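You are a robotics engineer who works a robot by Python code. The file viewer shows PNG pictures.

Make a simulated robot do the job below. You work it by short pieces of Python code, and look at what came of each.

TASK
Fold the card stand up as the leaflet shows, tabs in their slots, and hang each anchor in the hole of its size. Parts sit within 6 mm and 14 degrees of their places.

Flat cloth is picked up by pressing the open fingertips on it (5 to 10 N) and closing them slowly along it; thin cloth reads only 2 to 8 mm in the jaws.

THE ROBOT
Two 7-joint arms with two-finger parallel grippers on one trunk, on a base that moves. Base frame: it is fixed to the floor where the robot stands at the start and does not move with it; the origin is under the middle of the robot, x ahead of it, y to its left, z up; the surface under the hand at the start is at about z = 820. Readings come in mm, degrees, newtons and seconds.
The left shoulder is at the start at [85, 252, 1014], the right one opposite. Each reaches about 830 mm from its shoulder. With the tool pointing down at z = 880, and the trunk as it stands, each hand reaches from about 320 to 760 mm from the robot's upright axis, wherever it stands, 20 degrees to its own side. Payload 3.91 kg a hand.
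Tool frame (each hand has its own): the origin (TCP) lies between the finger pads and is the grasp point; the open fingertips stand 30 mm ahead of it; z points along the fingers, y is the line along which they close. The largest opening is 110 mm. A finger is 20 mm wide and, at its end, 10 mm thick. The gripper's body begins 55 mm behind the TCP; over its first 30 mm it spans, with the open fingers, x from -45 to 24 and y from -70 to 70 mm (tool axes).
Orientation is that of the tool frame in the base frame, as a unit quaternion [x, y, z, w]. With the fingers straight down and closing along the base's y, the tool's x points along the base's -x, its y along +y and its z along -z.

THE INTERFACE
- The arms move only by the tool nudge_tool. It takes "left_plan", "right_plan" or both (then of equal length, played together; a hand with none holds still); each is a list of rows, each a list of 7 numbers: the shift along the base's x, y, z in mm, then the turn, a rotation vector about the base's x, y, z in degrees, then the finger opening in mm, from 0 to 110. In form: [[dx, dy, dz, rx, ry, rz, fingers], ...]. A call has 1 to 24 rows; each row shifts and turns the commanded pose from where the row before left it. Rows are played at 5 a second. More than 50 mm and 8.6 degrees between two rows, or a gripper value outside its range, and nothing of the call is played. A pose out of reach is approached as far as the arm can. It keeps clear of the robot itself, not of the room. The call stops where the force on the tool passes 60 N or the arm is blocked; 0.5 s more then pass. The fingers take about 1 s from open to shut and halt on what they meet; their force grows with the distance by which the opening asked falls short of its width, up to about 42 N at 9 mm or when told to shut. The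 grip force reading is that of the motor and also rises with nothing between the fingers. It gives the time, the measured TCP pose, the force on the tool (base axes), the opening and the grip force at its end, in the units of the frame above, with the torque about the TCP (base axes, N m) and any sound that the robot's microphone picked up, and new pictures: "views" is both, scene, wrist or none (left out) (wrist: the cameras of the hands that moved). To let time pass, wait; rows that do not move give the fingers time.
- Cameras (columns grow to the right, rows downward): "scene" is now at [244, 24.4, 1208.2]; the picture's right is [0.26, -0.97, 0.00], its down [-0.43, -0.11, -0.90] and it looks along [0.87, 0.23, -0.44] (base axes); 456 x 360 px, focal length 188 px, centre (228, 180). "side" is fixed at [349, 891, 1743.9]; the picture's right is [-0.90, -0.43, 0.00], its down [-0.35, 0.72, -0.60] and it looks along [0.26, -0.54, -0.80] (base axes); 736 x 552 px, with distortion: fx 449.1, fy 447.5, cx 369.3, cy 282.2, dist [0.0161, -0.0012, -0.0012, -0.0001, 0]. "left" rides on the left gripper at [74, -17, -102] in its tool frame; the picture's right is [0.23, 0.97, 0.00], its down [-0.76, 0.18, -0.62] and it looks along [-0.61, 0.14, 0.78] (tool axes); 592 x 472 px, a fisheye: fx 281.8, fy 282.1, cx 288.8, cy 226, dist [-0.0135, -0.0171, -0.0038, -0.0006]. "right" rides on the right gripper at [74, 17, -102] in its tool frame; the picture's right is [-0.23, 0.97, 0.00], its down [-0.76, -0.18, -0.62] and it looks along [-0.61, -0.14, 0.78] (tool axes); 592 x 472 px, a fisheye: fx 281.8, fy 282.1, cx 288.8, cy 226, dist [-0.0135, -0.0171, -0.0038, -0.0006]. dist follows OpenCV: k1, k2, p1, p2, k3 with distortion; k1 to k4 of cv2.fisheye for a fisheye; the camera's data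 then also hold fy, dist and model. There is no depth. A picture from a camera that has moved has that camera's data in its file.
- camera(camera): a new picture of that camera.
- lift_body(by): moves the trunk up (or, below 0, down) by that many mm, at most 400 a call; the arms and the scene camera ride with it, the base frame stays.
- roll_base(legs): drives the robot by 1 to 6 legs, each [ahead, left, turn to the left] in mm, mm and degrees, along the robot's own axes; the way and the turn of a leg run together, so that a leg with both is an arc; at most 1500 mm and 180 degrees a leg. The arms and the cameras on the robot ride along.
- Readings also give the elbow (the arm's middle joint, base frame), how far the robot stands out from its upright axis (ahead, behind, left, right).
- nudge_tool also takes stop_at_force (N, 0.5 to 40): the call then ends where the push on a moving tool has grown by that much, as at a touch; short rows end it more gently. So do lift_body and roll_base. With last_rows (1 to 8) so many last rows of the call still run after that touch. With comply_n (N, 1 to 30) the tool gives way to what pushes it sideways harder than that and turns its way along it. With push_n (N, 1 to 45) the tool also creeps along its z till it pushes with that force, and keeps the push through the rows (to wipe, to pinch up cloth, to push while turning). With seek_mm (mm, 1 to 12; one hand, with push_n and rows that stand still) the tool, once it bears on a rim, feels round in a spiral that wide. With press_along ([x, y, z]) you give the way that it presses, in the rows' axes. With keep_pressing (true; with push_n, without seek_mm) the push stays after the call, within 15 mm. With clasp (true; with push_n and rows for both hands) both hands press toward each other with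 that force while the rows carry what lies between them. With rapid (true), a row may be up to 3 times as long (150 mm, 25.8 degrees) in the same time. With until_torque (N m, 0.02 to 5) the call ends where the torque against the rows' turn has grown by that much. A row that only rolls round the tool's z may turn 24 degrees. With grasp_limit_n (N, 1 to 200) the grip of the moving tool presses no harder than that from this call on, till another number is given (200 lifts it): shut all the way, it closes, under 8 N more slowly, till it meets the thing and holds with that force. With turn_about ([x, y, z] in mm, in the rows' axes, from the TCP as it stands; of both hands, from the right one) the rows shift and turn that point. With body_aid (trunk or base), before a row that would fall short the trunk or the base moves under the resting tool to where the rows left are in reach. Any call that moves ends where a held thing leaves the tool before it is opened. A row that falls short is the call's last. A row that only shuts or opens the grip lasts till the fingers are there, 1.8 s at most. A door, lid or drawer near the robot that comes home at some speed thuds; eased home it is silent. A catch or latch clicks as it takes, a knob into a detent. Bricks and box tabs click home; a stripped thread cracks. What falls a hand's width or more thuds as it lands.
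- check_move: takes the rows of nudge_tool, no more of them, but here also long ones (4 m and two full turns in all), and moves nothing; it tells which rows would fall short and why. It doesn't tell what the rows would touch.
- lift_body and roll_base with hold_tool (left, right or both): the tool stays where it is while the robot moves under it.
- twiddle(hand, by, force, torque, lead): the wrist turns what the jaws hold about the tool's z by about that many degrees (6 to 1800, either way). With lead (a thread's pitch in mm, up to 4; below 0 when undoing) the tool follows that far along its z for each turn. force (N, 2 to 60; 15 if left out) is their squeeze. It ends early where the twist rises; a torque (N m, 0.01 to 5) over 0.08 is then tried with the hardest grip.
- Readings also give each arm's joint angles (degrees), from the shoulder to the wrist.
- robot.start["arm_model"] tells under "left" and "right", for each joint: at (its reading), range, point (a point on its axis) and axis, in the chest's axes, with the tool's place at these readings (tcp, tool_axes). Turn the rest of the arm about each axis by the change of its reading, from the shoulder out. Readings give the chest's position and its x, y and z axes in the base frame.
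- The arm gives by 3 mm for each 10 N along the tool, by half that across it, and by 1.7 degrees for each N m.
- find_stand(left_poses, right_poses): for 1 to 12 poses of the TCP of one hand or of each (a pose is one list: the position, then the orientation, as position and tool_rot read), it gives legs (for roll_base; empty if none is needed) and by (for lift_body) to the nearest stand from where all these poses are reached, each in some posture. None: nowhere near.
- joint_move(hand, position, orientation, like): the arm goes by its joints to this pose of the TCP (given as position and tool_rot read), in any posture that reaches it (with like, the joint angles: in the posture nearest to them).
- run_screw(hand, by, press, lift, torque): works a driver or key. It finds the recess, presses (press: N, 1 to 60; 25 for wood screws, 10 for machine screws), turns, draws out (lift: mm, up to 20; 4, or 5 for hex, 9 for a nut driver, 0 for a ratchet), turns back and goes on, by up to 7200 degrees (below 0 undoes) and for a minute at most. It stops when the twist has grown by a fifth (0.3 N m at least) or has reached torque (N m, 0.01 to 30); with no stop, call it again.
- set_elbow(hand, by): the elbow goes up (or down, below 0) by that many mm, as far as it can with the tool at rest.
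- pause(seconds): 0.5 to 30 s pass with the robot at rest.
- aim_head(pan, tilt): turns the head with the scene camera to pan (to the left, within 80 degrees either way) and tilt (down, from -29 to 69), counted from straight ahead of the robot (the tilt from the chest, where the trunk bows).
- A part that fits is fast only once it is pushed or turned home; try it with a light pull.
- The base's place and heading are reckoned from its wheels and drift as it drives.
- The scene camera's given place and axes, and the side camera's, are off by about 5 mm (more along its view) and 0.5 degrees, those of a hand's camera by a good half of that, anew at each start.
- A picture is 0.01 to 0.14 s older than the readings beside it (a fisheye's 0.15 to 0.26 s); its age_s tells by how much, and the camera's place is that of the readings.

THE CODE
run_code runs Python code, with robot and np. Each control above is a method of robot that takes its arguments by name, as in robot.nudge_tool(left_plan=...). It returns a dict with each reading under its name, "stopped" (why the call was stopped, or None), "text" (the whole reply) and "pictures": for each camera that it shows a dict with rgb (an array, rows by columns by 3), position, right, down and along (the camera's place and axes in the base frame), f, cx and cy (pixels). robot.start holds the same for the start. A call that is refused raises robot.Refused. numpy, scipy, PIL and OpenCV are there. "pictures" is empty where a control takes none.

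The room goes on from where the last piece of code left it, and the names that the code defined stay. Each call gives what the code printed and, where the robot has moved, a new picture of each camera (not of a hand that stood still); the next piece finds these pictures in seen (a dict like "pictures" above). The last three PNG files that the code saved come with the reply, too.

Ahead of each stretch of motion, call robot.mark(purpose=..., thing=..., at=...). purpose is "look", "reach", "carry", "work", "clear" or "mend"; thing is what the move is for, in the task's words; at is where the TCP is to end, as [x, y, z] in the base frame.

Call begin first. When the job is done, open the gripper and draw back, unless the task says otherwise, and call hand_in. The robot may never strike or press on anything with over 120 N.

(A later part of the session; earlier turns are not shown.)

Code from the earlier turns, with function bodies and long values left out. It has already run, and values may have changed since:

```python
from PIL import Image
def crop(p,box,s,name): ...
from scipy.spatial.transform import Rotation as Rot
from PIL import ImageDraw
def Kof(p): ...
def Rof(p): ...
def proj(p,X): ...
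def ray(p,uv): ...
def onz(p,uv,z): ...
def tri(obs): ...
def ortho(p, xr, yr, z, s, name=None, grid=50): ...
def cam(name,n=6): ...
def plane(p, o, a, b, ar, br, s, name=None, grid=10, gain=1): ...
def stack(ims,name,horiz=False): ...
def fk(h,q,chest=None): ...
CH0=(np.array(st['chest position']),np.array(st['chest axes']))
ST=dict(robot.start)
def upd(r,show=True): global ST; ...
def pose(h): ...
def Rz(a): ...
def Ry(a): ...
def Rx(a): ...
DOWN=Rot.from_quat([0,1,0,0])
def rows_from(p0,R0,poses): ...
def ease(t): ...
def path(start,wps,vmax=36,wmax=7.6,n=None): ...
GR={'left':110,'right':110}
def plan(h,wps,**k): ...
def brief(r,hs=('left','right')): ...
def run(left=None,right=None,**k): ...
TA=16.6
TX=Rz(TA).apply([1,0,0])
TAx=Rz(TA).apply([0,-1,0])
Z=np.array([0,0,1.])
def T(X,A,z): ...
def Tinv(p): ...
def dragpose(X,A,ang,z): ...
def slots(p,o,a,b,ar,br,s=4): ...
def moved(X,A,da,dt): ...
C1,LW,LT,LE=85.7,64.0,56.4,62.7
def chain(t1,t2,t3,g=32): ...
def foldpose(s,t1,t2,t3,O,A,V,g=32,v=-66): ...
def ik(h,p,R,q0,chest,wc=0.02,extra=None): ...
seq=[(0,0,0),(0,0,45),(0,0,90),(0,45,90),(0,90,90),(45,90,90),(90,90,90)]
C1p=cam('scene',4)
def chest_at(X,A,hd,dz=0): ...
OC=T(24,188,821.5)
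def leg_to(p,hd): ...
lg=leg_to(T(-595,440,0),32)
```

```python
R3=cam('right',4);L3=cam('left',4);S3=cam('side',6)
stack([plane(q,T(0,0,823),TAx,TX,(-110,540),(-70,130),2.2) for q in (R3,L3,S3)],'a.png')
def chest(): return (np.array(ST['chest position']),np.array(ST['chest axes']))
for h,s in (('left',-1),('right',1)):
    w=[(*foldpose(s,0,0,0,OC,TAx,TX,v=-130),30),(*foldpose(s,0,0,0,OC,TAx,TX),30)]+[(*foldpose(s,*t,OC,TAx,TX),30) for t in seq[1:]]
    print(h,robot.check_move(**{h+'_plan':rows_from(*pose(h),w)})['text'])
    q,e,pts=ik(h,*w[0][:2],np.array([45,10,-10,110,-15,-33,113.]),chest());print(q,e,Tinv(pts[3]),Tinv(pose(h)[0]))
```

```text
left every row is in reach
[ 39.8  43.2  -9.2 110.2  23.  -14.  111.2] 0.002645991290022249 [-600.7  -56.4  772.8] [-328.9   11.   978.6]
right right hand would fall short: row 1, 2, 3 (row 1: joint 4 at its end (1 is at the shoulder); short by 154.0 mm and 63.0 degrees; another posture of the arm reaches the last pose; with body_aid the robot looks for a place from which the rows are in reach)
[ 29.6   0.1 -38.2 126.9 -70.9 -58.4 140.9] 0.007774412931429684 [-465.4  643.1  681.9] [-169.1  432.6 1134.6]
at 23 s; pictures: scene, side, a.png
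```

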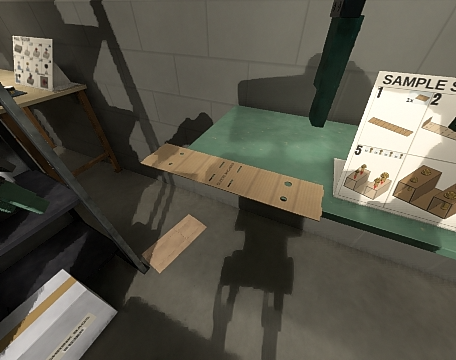

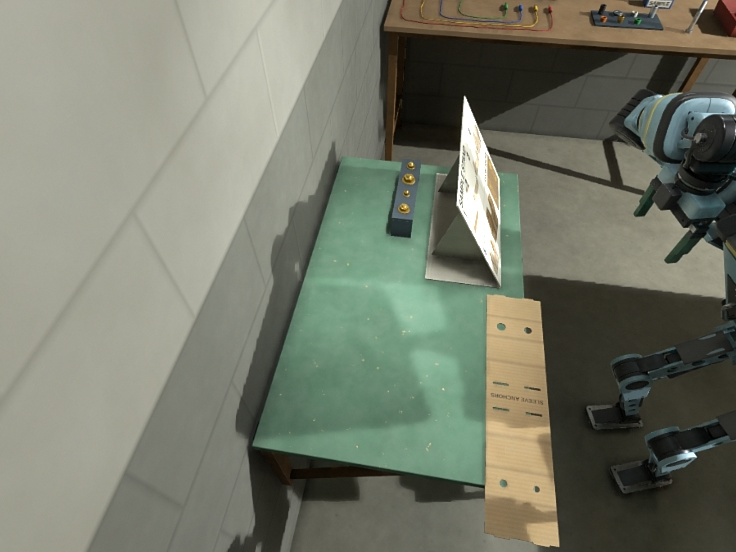

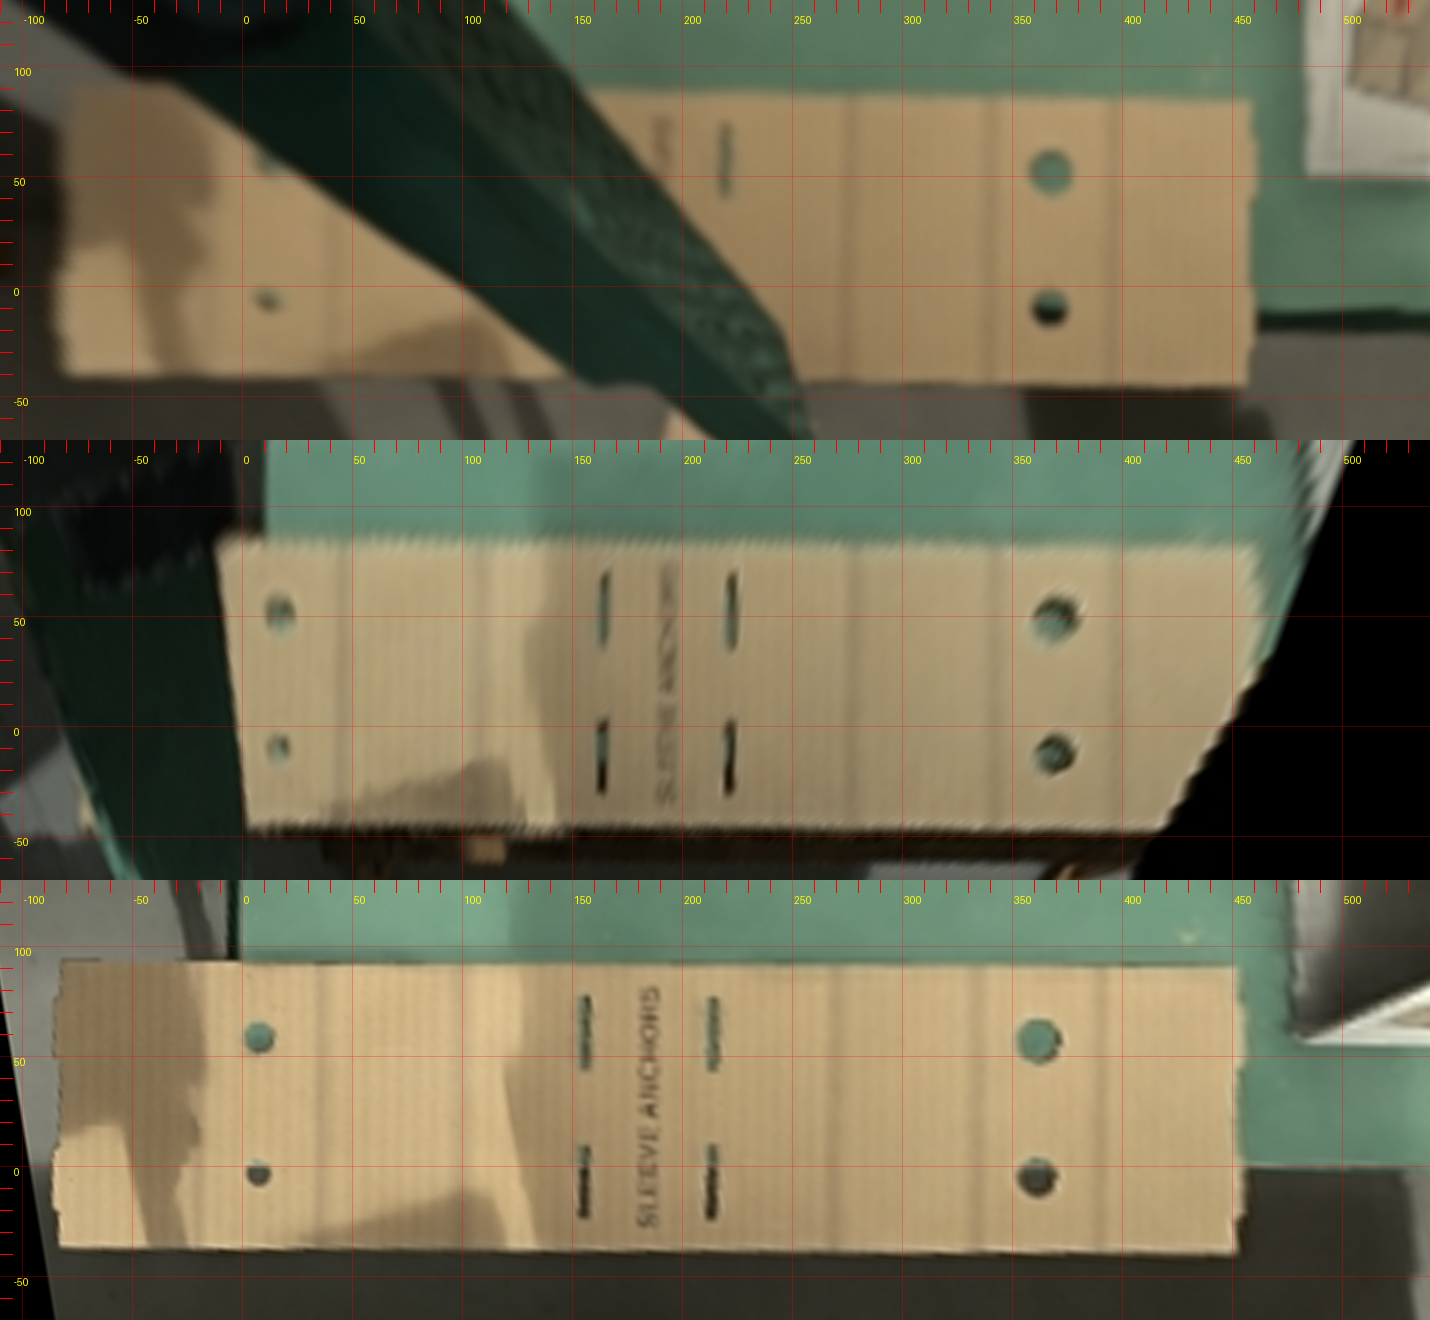

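```python
CA=TA-0.45;VV=Rz(CA).apply([1,0,0]);AA=Rz(CA).apply([0,-1,0]);OC=T(22,190,821.5)
QT={}
for h,s in (('left',-1),('right',1)):
    pp=foldpose(s,0,0,0,OC,AA,VV,v=-150)
    q,e,pts=ik(h,*pp,np.array([45,10,-10,110,-15,-33,113.]),chest());QT[h]=q
    q0=np.array(ST[h+'_joint angles']);print(h,q0,q)
    w=[]
    for t in np.linspace(0,1,9):
        p,R,pts=fk(h,q0+(q-q0)*t,chest());print('  tip',Tinv(p+30*R[:,2]),'elbow',Tinv(pts[3]));w.append((p,Rot.from_matrix(R),30))
    w=w[1:]+[(*foldpose(s,*t,OC,AA,VV),30) for t in seq]
    print(h,robot.check_move(**{h+'_plan':rows_from(*pose(h),w)})['text'])
```

```text
left [ 139.9   80.8  -71.7  138.5   99.1 -100.7   63.3] [ 35.2  44.7  -6.4 113.3  23.4 -13.3 111.8]
  tip [-319.5    7.1  952.6] elbow [-602.6 -159.5 1045.4]
  tip [-252.5   25.5  949.7] elbow [-573.4 -160.3 1032.1]
  tip [-191.8   45.2  947.3] elbow [-548.1 -158.5 1007.2]
  tip [-140.2   60.3  944.9] elbow [-530.3 -153.2  972.6]
  tip [-99.7  64.7 939.9] elbow [-523.  -143.5  931.1]
  tip [-72.3  54.3 928.2] elbow [-528.3 -129.2  886.5]
  tip [-60.5  28.8 905.6] elbow [-546.9 -110.1  843. ]
  tip [-67.4  -7.9 869.8] elbow [-578.5  -86.3  805. ]
  tip [-96.1 -49.  821.5] elbow [-621.4  -58.4  776.6]
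left every row is in reach
right [ 155.5   26.3  -73.    95.   123.1 -115.2   80.6] [ 26.9   0.6 -41.4 128.9 -74.6 -60.3 142. ]
  tip [-170.5  432.5 1106.5] elbow [-166.2  704.5 1180.9]
  tip [-107.9  374.8 1019.2] elbow [-131.4  677.1 1104.9]
  tip [-68.9 320.7 944. ] elbow [-118.6  655.8 1018.9]
  tip [-50.  276.  888.4] elbow [-130.2  641.1  930. ]
  tip [-44.  251.  854.1] elbow [-166.   633.1  845.7]
  tip [-44.2 254.7 836.4] elbow [-223.9  631.3  773.4]
  tip [-50.1 290.5 827.3] elbow [-299.7  634.5  719.3]
  tip [-66.8 352.9 821.9] elbow [-387.6  641.1  688.1]
  tip [-99.9 427.1 821.5] elbow [-480.6  649.4  682.6]
right every row is in reach
at 23 s; pictures: scene, side
```

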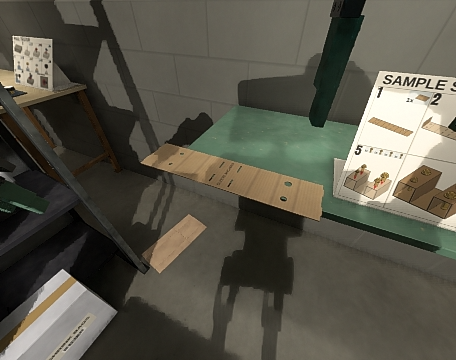

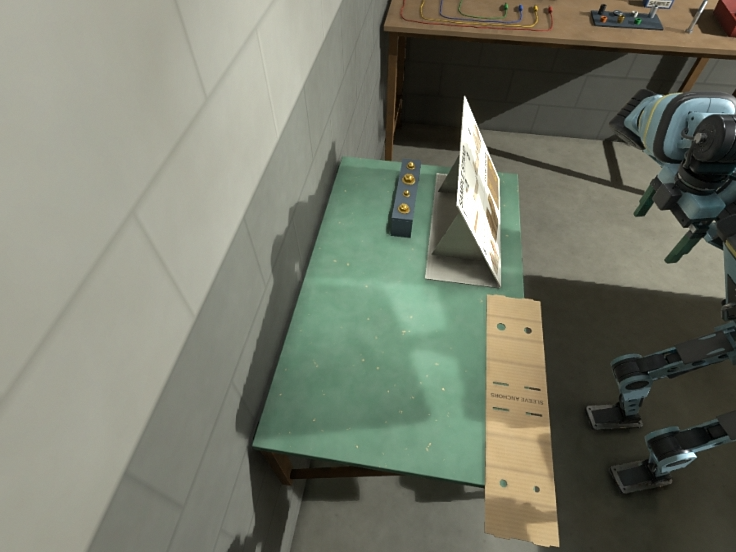

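```python
WP={}
for h,s in (('left',-1),('right',1)):
    q0=np.array(ST[h+'_joint angles']);q=QT[h];pe,Re=foldpose(s,0,0,0,OC,AA,VV,v=-125);p0,_=pose(h)
    w=[]
    for t in (0.25,0.5,0.75):
        p,R,pts=fk(h,q0+(q-q0)*t,chest());c=Tinv(p);l=Tinv(p0+(pe-p0)*t)
        w.append((T(min(c[0],-112),0.5*(c[1]+l[1]),c[2]),Rot.from_matrix(R),GR[h]+(30-GR[h])*t))
    w.append((pe,Re,30));WP[h]=w
    print(h,robot.check_move(**{h+'_plan':rows_from(*pose(h),w+[(*foldpose(s,*t,OC,AA,VV),30) for t in seq])})['text'])
print([len(plan(h,WP[h])) for h in WP])
rl=plan('left',WP['left'],n=24);rr=plan('right',WP['right'],n=24)
print(np.linalg.norm(np.array(rl)[:,3:6],axis=1).max(),np.linalg.norm(np.array(rr)[:,3:6],axis=1).max())
ck=robot.check_move(left_plan=rl,right_plan=rr)['text'];print(ck)
if 'every row' in ck:
    robot.mark(purpose='reach',thing='card stand',at=foldpose(-1,0,0,0,OC,AA,VV)[0].tolist())
    run(left=rl,right=rr)
```

```text
left every row is in reach
right every row is in reach
[19, 26]
5.700289334159244 7.925805569000657
every row is in reach
t 28.5 stopped: None
left [38.7, 603.4, 821.4] [-0.565, 0.425, -0.425, 0.566] F [-0.3, -0.2, -1.3] M [0.0, 0.0, -0.01] w 30.7 0.0 q [44.3, 52.0, -19.3, 109.6, -9.8, -12.7, 151.6] elbow [-447.3, 499.9, 807.9]
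right [170.5, 145.1, 820.0] [0.424, 0.566, 0.566, 0.425] F [0.2, 0.0, 0.9] M [-0.01, -0.02, -0.01] w 30.3 0.0 q [65.9, 24.9, -73.2, 126.8, -54.4, -100.3, 161.6] elbow [107.9, -185.4, 751.7]
  >> left joints allow a turn about the tool's z of: [360.0, -140.0]
  >> right joints allow a turn about the tool's z of: [30.0, -340.0]
at 29 s; pictures: scene, right, left, side
```

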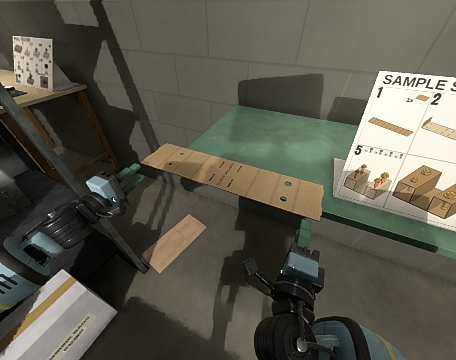

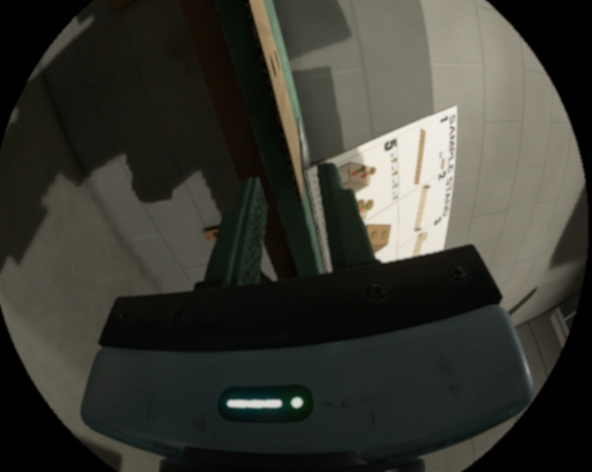

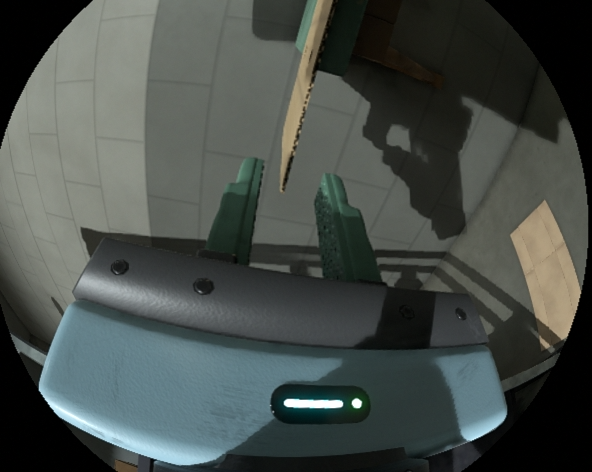

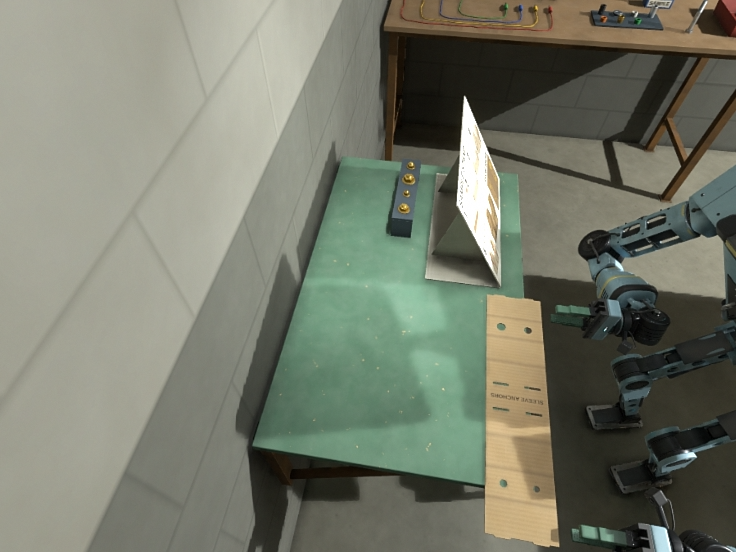

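```python
HW=65.75
def cardlines(O,A,V,tl,tr):
    L=[]
    for s,t in ((-1,tl),(1,tr)):
        k1,k2,k3,k4,e=chain(*t,g=LE)
        f=lambda k,v:O+s*k[0]*A+k[1]*Z+v*V
        ks=[np.zeros(2),k1,k2,k3,k4]
        for i in range(4):
            for v in (-HW,HW):L.append((f(ks[i],v),f(ks[i+1],v)))
            L.append((f(ks[i+1],-HW),f(ks[i+1],HW)))
        for sv in (-1,1):
            L.append((f(k4+3*e,sv*20),f(k4+3*e,sv*48)))
            for a in (26.8,31.8):L.append((f([a,1.5],sv*17.3),f([a,1.5],sv*51.3)))
    return L
def overlay(p,L,box,s,name=None,gain=1,col=(255,0,0,150)):
    rgb=np.clip(255*(p['rgb']/255.)**(1/gain),0,255).astype(np.uint8)
    im=Image.fromarray(rgb).crop(box);im=im.resize((int(im.width*s),int(im.height*s)),Image.BICUBIC);d=ImageDraw.Draw(im,'RGBA')
    for a,b in L:
        u=proj(p,np.linspace(a,b,12))
        if u.min()<-5000:continue
        u=(u-box[:2]+0.5)*s
        d.line([tuple(x) for x in u],fill=col)
    if name:im.save(name)
    return im
L4=cam('left',5);R4=cam('right',8)
Ln=cardlines(OC,AA,VV,(0,0,0),(0,0,0))
stack([overlay(L4,Ln,(220,0,380,230),4.5,gain=1.5),overlay(R4,Ln,(210,0,370,230),4.5,gain=1.7)],'a.png',True)
def Cinv(p): d=np.asarray(p)-OC; return np.stack([d@AA,d@VV,d@Z],-1)
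print(Cinv(pose('left')[0]),Cinv(pose('right')[0]))
for h,s in (('left',-1),('right',1)):
    print(h,robot.check_move(**{h+'_plan':rows_from(*pose(h),[(*foldpose(s,*t,OC,AA,VV,v=-69),30) for t in seq])})['text'])
wl=[(*foldpose(-1,*t,OC,AA,VV,v=-69),3) for t in seq];wr=[(*foldpose(1,*t,OC,AA,VV,v=-69),3) for t in seq[:5]+[seq[4]]*2]
print(robot.check_move(left_plan=rows_from(*pose('left'),wl),right_plan=rows_from(*pose('right'),wr))['text'])
```

```text
[-238.9 -125.1   -0.1] [ 237.9 -126.    -1.5]
left every row is in reach
right every row is in reach
every row is in reach
at 29 s; pictures: scene, side, a.png
```

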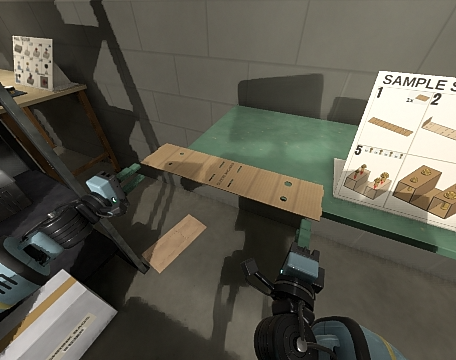

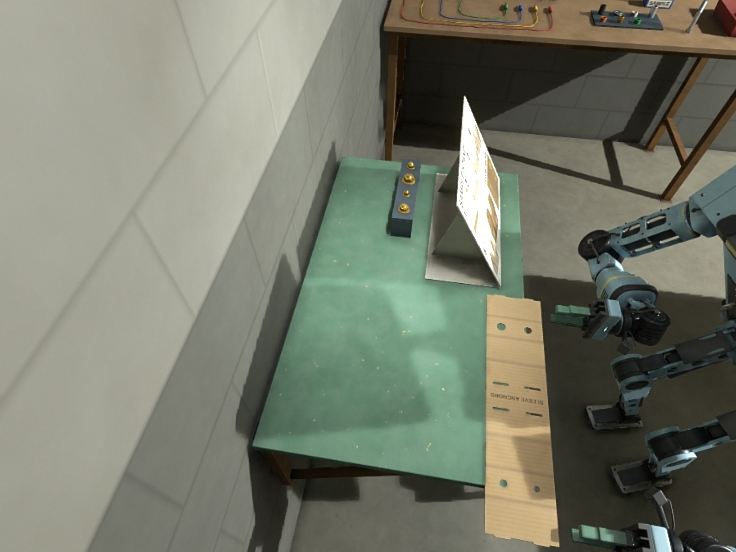

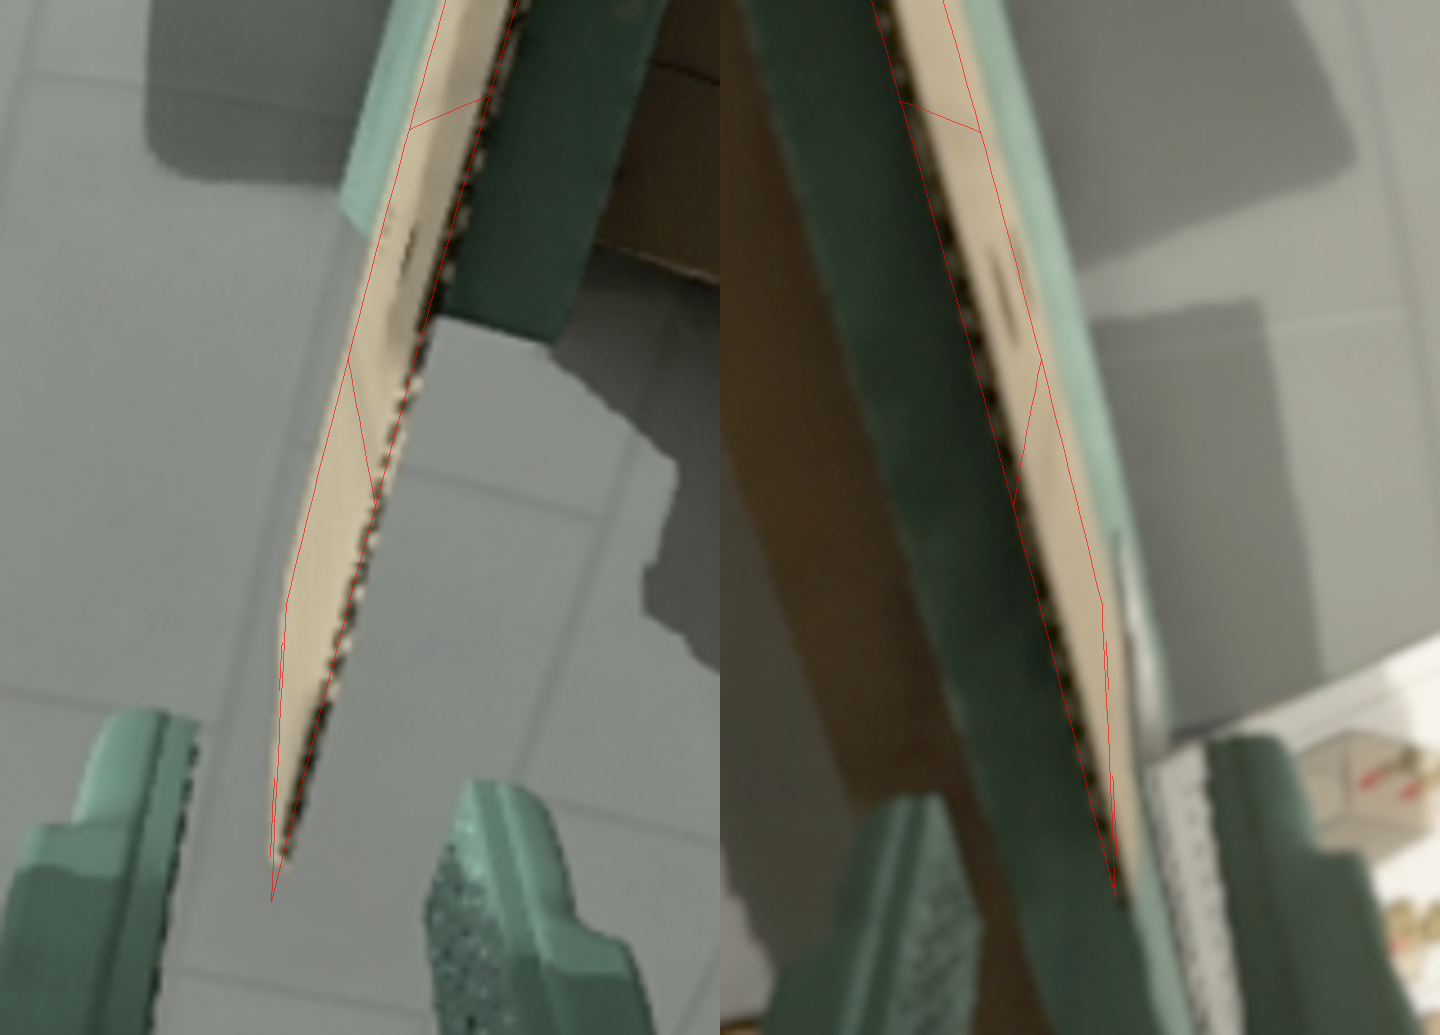

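```python
OC=OC+1.5*AA
robot.mark(purpose='reach',thing='card stand',at=foldpose(-1,0,0,0,OC,AA,VV,v=-67)[0].tolist())
rl=plan('left',[(*foldpose(-1,0,0,0,OC,AA,VV,v=-67),16)],n=7);rr=plan('right',[(*foldpose(1,0,0,0,OC,AA,VV,v=-67),16)],n=7)
run(left=rl,right=rr)
print(Cinv(pose('left')[0]),Cinv(pose('right')[0]))
L5=cam('left',5);R5=cam('right',8);S5=cam('side',8)
Ln=cardlines(OC,AA,VV,(0,0,0),(0,0,0))
stack([overlay(L5,Ln,(200,0,380,300),3.5,gain=1.5),overlay(R5,Ln,(210,0,390,300),3.5,gain=1.7)],'a.png',True)
plane(S5,OC+1.5*Z,AA,VV,(-290,330),(-130,80),2.3,'b.png')
```

```text
t 30.2 stopped: None
left [95.5, 617.8, 822.2] [-0.565, 0.425, -0.425, 0.565] F [0.4, 0.0, 0.7] M [-0.02, 0.01, 0.01] w 16.6 0.0 q [58.0, 47.3, -29.3, 99.2, -7.8, -12.2, 149.0] elbow [-392.3, 513.3, 809.4]
right [228.8, 158.6, 823.2] [0.425, 0.567, 0.564, 0.425] F [0.1, 0.1, -0.4] M [0.01, -0.01, 0.01] w 16.0 0.1 q [62.1, 23.8, -60.2, 120.9, -51.2, -87.7, 159.7] elbow [94.5, -185.9, 742.0]
  >> left joints allow a turn about the tool's z of: [360.0, -150.0]
  >> right joints allow a turn about the tool's z of: [30.0, -360.0]
[-238.5  -66.6    0.7] [239.7 -66.3   1.7]
at 30 s; pictures: scene, right, left, side, a.png, b.png
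```

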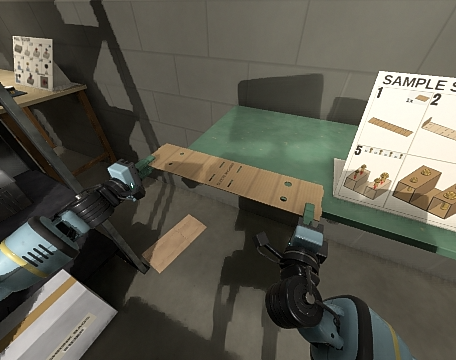

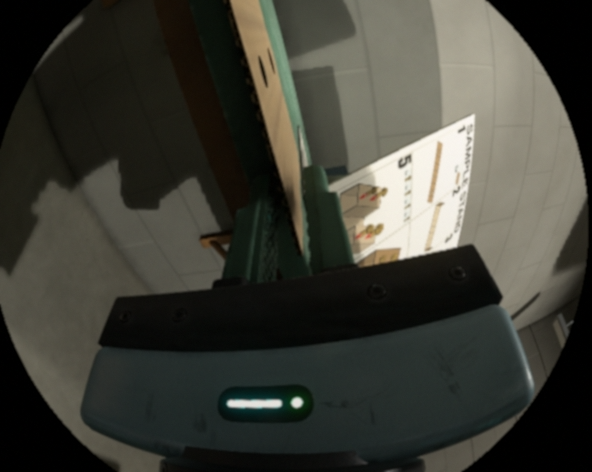

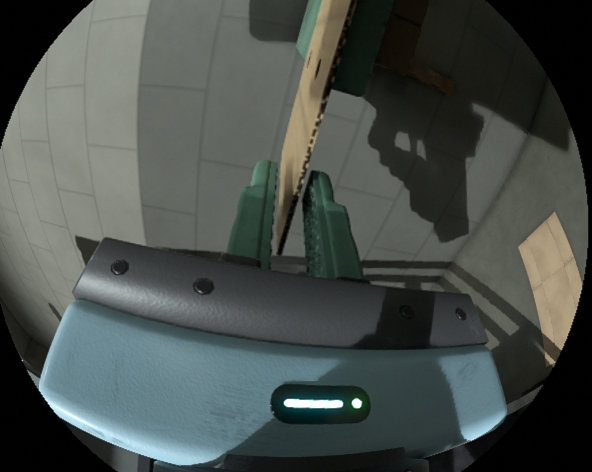

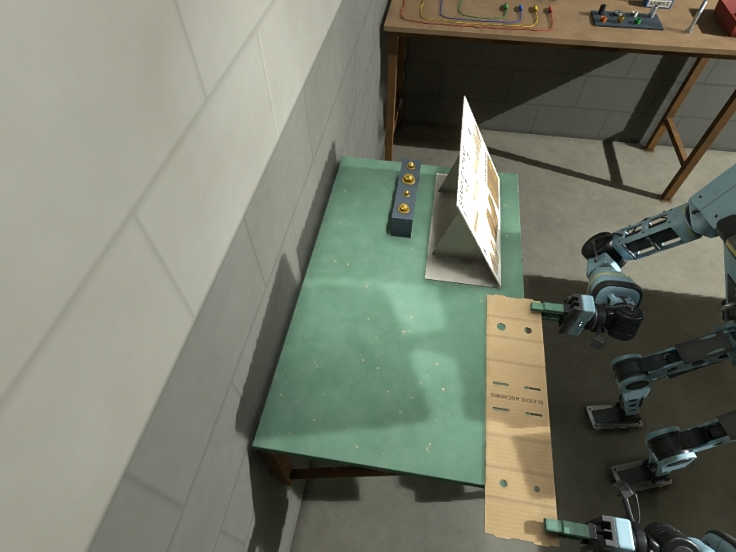

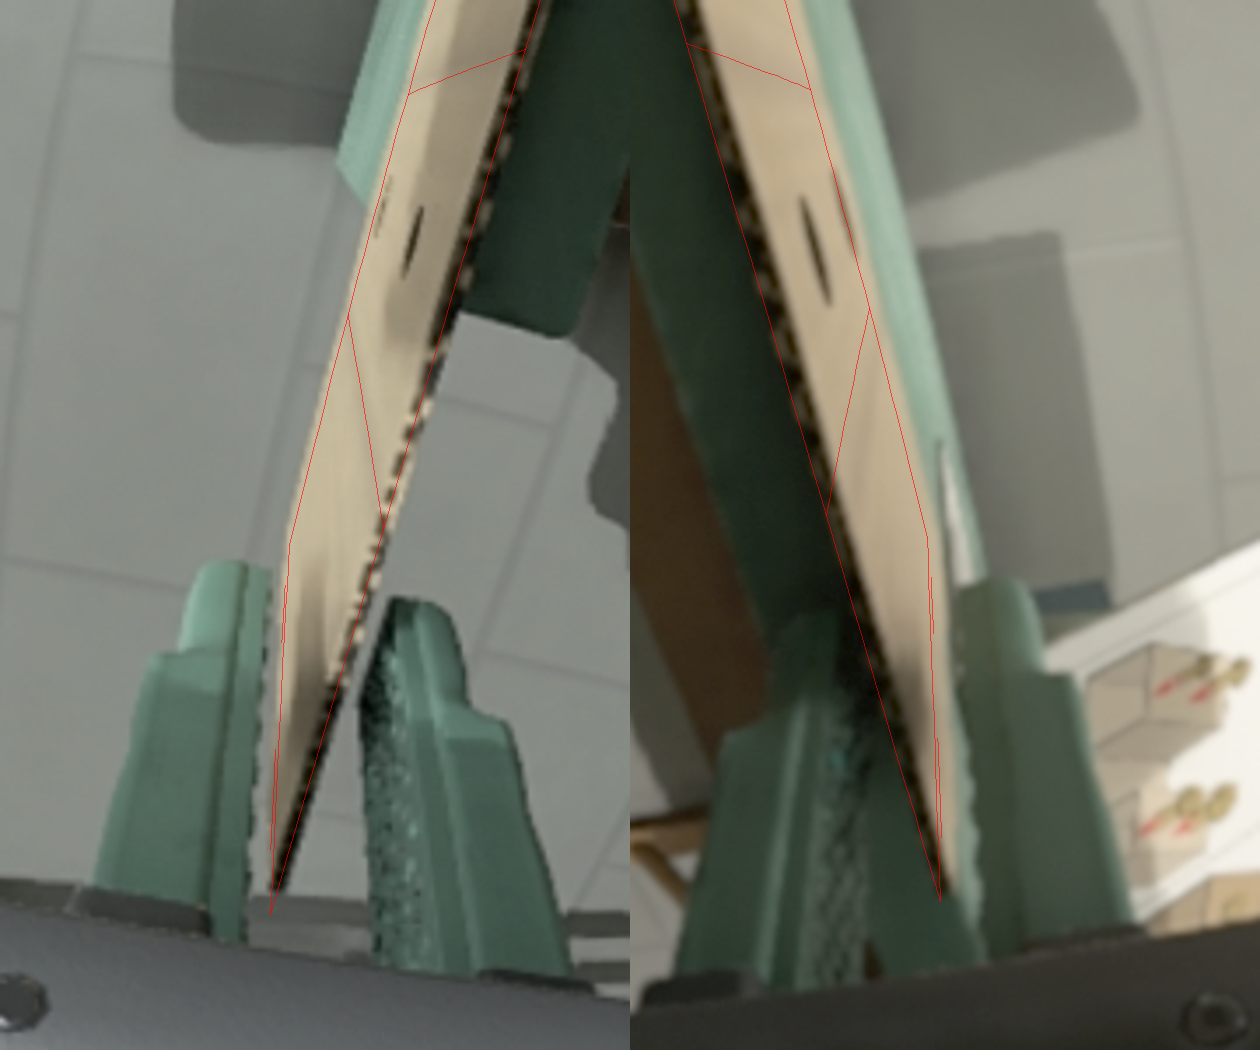

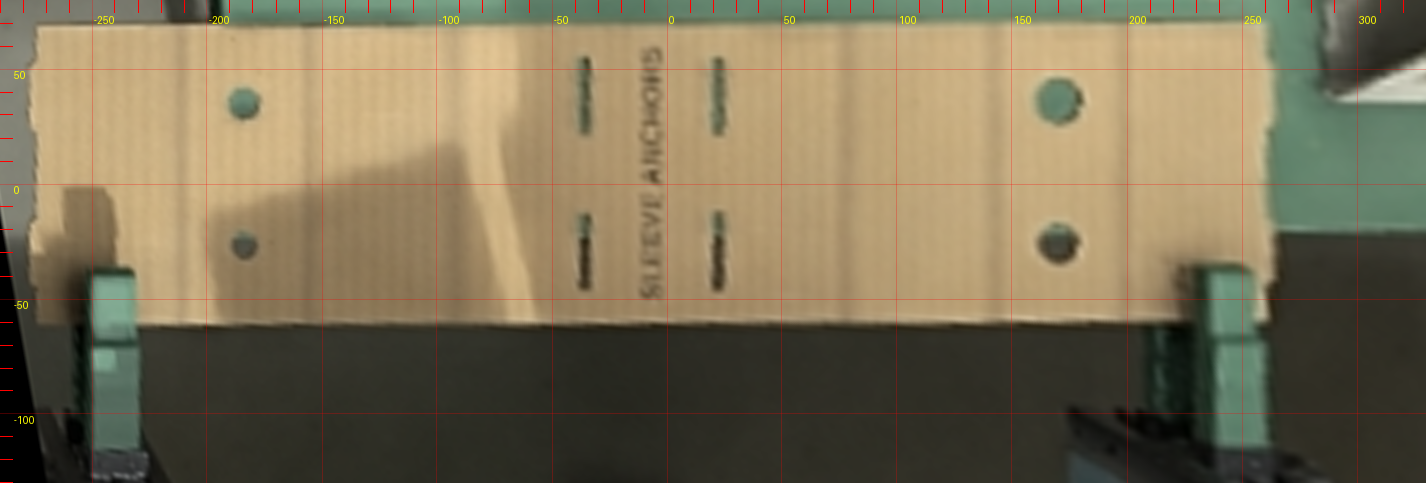

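```python
run(left=[[0,0,0,0,0,0,0]]*3,right=[[0,0,-0.5,0,0,0,0]]+[[0,0,0,0,0,0,0]]*2,grasp_limit_n=30)
print(Cinv(pose('left')[0]),Cinv(pose('right')[0]))
L5=cam('left',5);R5=cam('right',8);S5=cam('side',8)
stack([overlay(L5,Ln,(200,0,380,300),3.5,gain=1.5),overlay(R5,Ln,(210,0,390,300),3.5,gain=1.7)],'a.png',True)
stack([plane(S5,OC+z*Z,AA,VV,(-290,330),(-130,0),2.3) for z in (1.5,11.5)],'b.png')
```

```text
t 31.8 stopped: None
left [95.6, 617.6, 821.9] [0.566, -0.425, 0.425, -0.565] F [-0.4, 0.1, 1.0] M [-0.02, 0.04, 0.01] w 1.9 25.5 q [58.1, 47.4, -29.5, 99.2, -7.7, -12.3, 149.0] elbow [-392.3, 513.3, 809.4]
right [228.3, 159.5, 823.4] [0.425, 0.566, 0.564, 0.425] F [-0.1, -0.1, 0.1] M [-0.03, -0.01, 0.02] w 2.4 25.8 q [62.1, 23.8, -60.3, 120.8, -51.3, -87.5, 159.8] elbow [94.5, -185.9, 742.0]
  >> left joints allow a turn about the tool's z of: [360.0, -150.0]
  >> right joints allow a turn about the tool's z of: [30.0, -360.0]
[-238.2  -66.5    0.4] [238.7 -66.5   1.9]
at 32 s; pictures: scene, right, left, side, a.png, b.png
```

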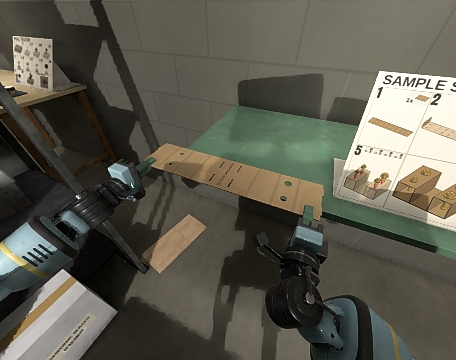

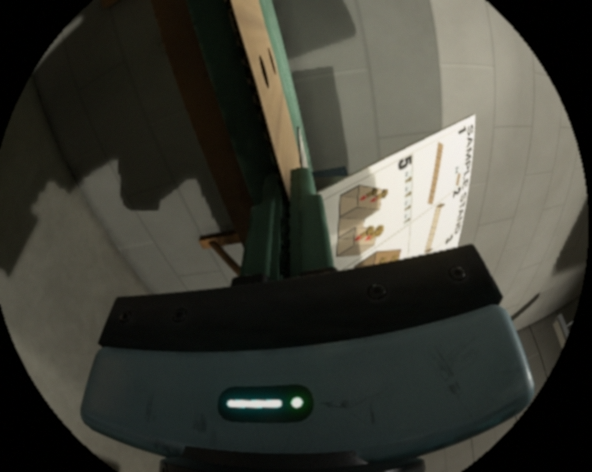

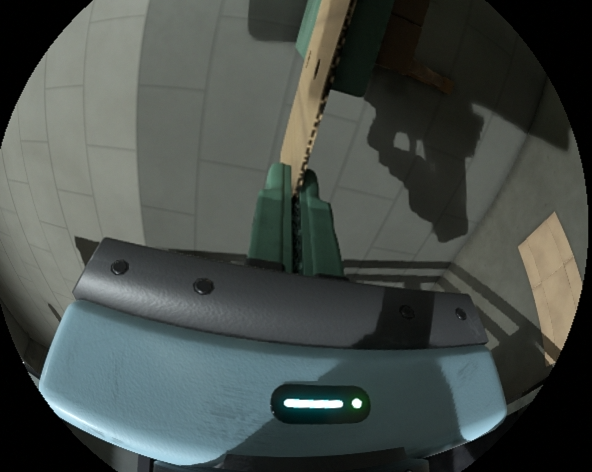

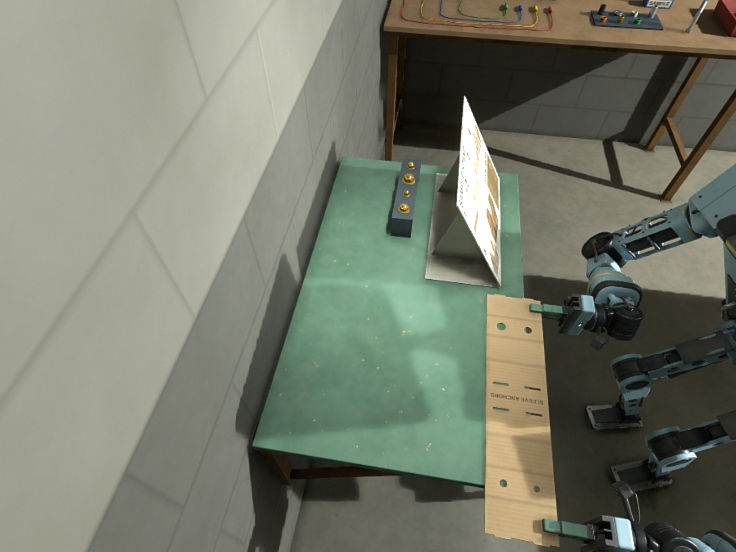

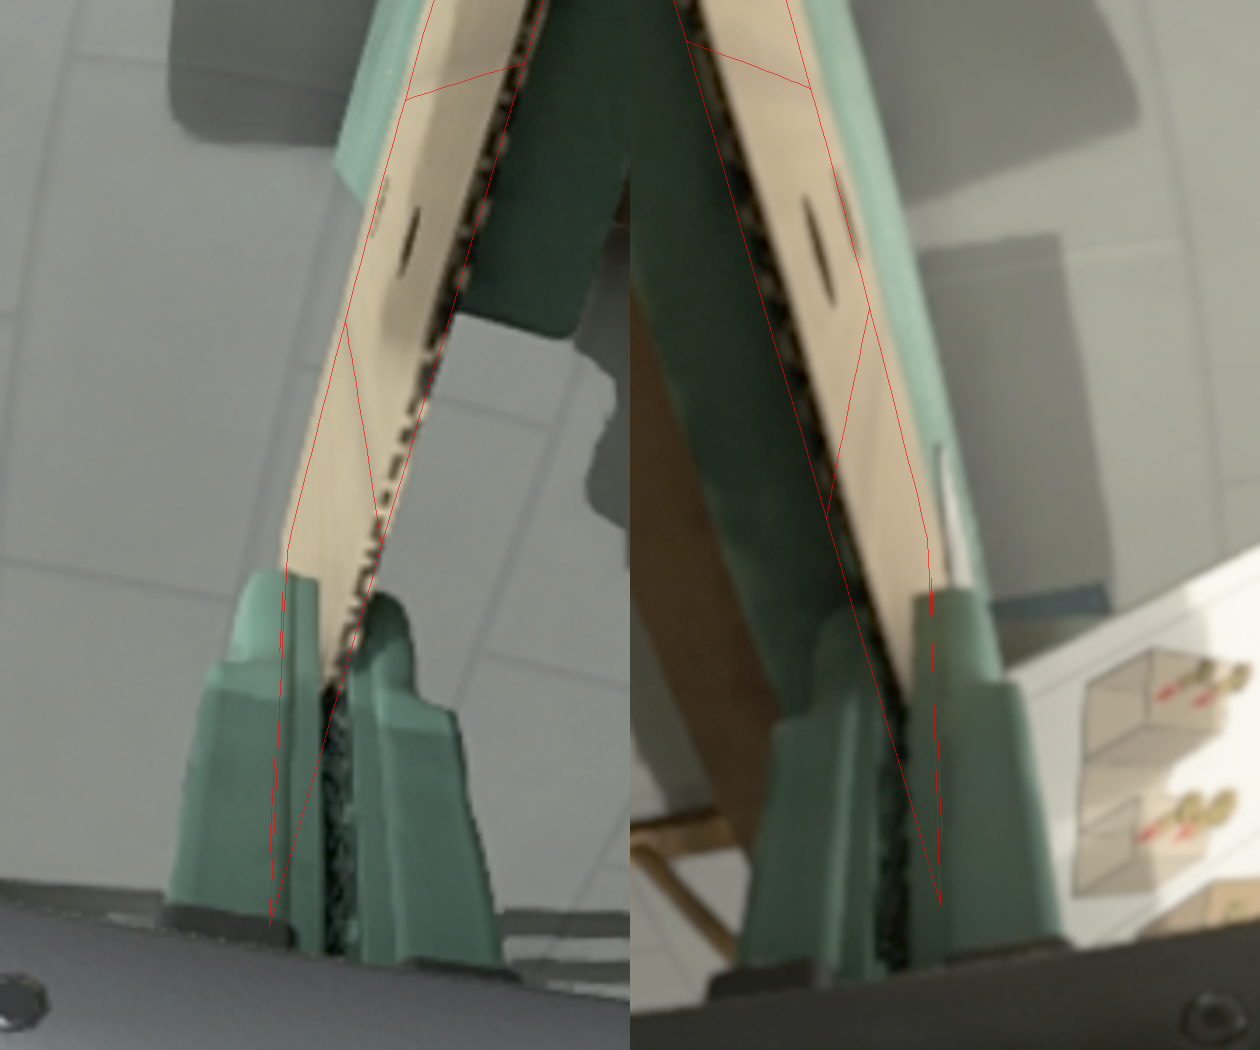

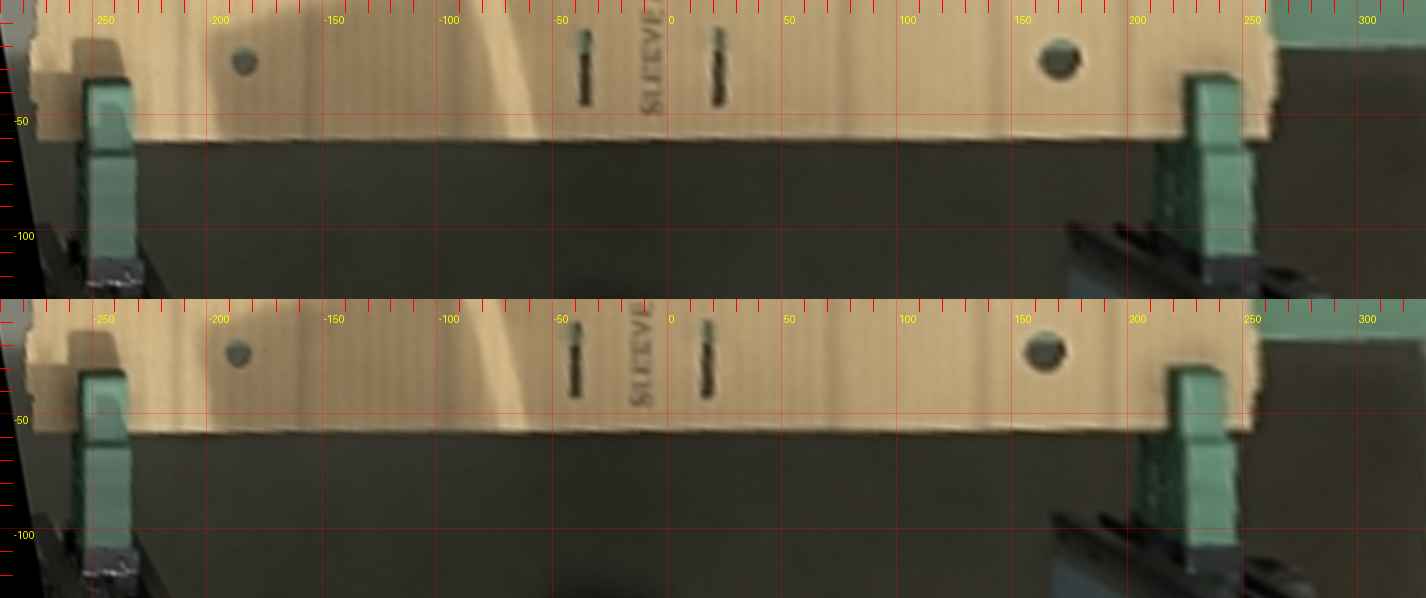

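```python
C1,LW,LT,LE=85.3,63.7,56.1,62.4
OC=OC+0.25*AA
G={'left':33.35,'right':33.35};SG={'left':-1,'right':1}
def ft(n=25):
    rs=[robot.camera(camera='scene') for i in range(n)]
    out={}
    for h in ('left','right'):
        if h+'_moment' not in rs[0]: print(rs[0]['text']);return
        F=np.array([r[h+'_contact_force'] for r in rs]);M=np.array([r[h+'_moment'] for r in rs]);B=np.array([AA,VV,Z])
        out[h]=(B@F.mean(0),B@M.mean(0));print(h,'F(a,v,z)',np.round(B@F.mean(0),2).tolist(),'M',np.round(B@M.mean(0),3).tolist(),'sd',F.std(0).round(2).tolist())
    return out
F0=ft()
def fp(h,t,dz=0,da=0): return (*foldpose(SG[h],*t,OC+dz*Z+da*AA,AA,VV,g=G[h],v=-66.5),0)
CMD={h:fp(h,(0,0,0),0.7)[:2] for h in SG}
def fold(tl=None,tr=None,**k):
    a={}
    for h,ps in (('left',tl),('right',tr)):
        if ps is not None:
            a[h]=rows_from(*CMD[h],ps);CMD[h]=ps[-1][:2]
    r=run(**a,**k)
    for h in a: print(h,'at',Cinv(pose(h)[0]),'aim',Cinv(CMD[h][0]),'rot err',np.array([AA,VV,Z])@(pose(h)[1]*CMD[h][1].inv()).as_rotvec(degrees=True))
    return r
def ramp(t0,t1,n): return [np.array(t0)+(np.array(t1)-np.array(t0))*x for x in ease(np.arange(1,n+1)/n)]
ts=[(0,14*min(1,x*2.5)**0.7,90*x) for x in ease(np.arange(1,21)/20)]
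robot.mark(purpose='work',thing='card stand',at=fp('left',ts[-1])[0].tolist())
fold([fp('left',t,1) for t in ts],[fp('right',t,1) for t in ts])
F1=ft()
```

```text
taken
t 36.3 stopped: None
left [108.9, 576.2, 867.6] [-0.013, 0.706, 0.185, 0.683] F [-1.0, 3.6, 0.7] M [0.05, -0.12, -0.1] w 1.9 26.3 q [84.6, 59.5, -64.7, 108.2, -29.0, -29.0, 84.1] elbow [-376.8, 565.5, 899.0]
right [215.4, 200.9, 869.5] [-0.181, 0.683, 0.013, 0.707] F [1.0, -3.6, 0.4] M [-0.02, 0.01, 0.0] w 2.4 26.0 q [80.7, 20.6, -72.7, 118.9, -41.2, -101.6, 58.5] elbow [154.4, -125.4, 797.5]
  >> left joints allow a turn about the tool's z of: [300.0, -240.0]
  >> right joints allow a turn about the tool's z of: [140.0, -250.0]
left at [-195.   -65.3   46.1] aim [-195.4  -66.5   46.9] rot err [0.1 0.1 0.1]
right at [195.1 -67.4  48. ] aim [195.4 -66.5  46.9] rot err [ 0.   0.2 -0.3]
taken
at 36 s; pictures: scene, right, left, side
```

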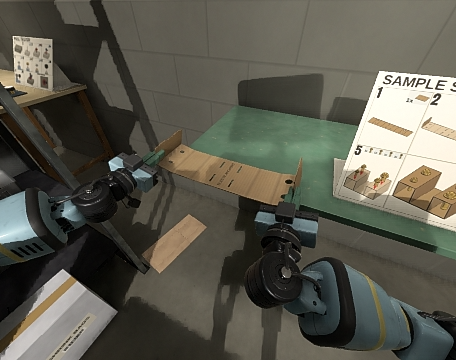

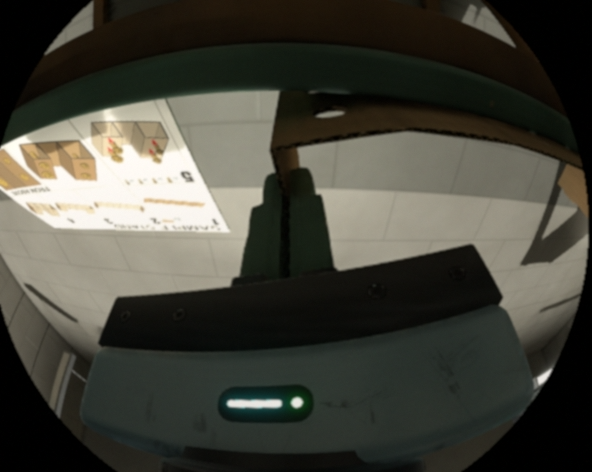

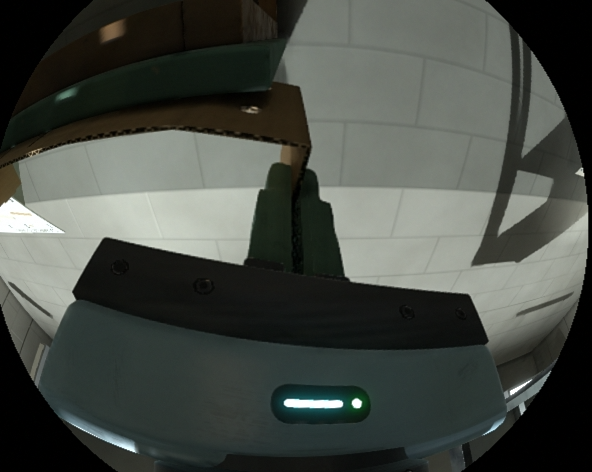

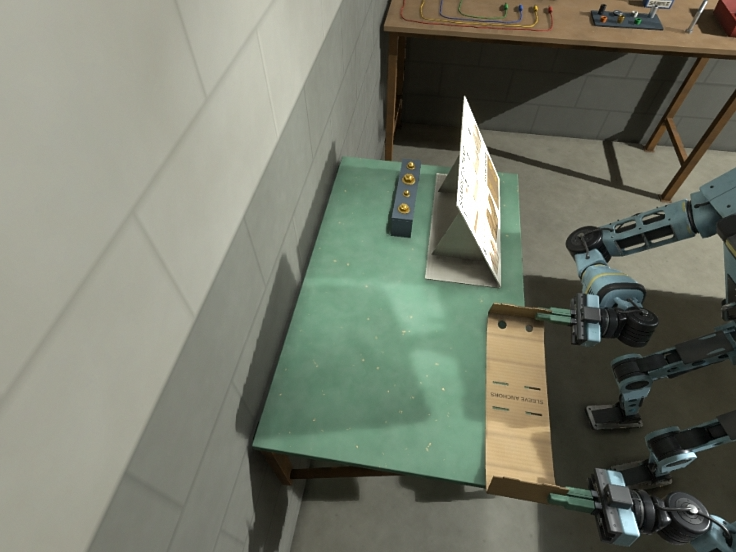

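```python
def profile(ps,ar=(-240,240),zr=(-25,110),s=3,tl=None,tr=None,name='a.png',v=-HW,gam=1.6):
    ims=[]
    for p in ps:
        q=dict(p);q['rgb']=np.clip(255*(p['rgb']/255.)**(1/gam),0,255).astype(np.uint8)
        im=plane(q,OC+v*VV,AA,Z,ar,zr,s);d=ImageDraw.Draw(im,'RGBA')
        for sg,t in ((-1,tl),(1,tr)):
            if t is None:continue
            k=[np.zeros(2),*chain(*t,g=LE)[:4]]
            d.line([((sg*x[0]-ar[0])*s,(zr[1]-x[1])*s) for x in k],fill=(0,255,255,160))
        ims.append(im)
    stack(ims,name)
profile([cam('left',4),cam('right',6),cam('scene',4)],tl=(0,14,90),tr=(0,14,90))
```

```text
at 36 s; pictures: a.png
```

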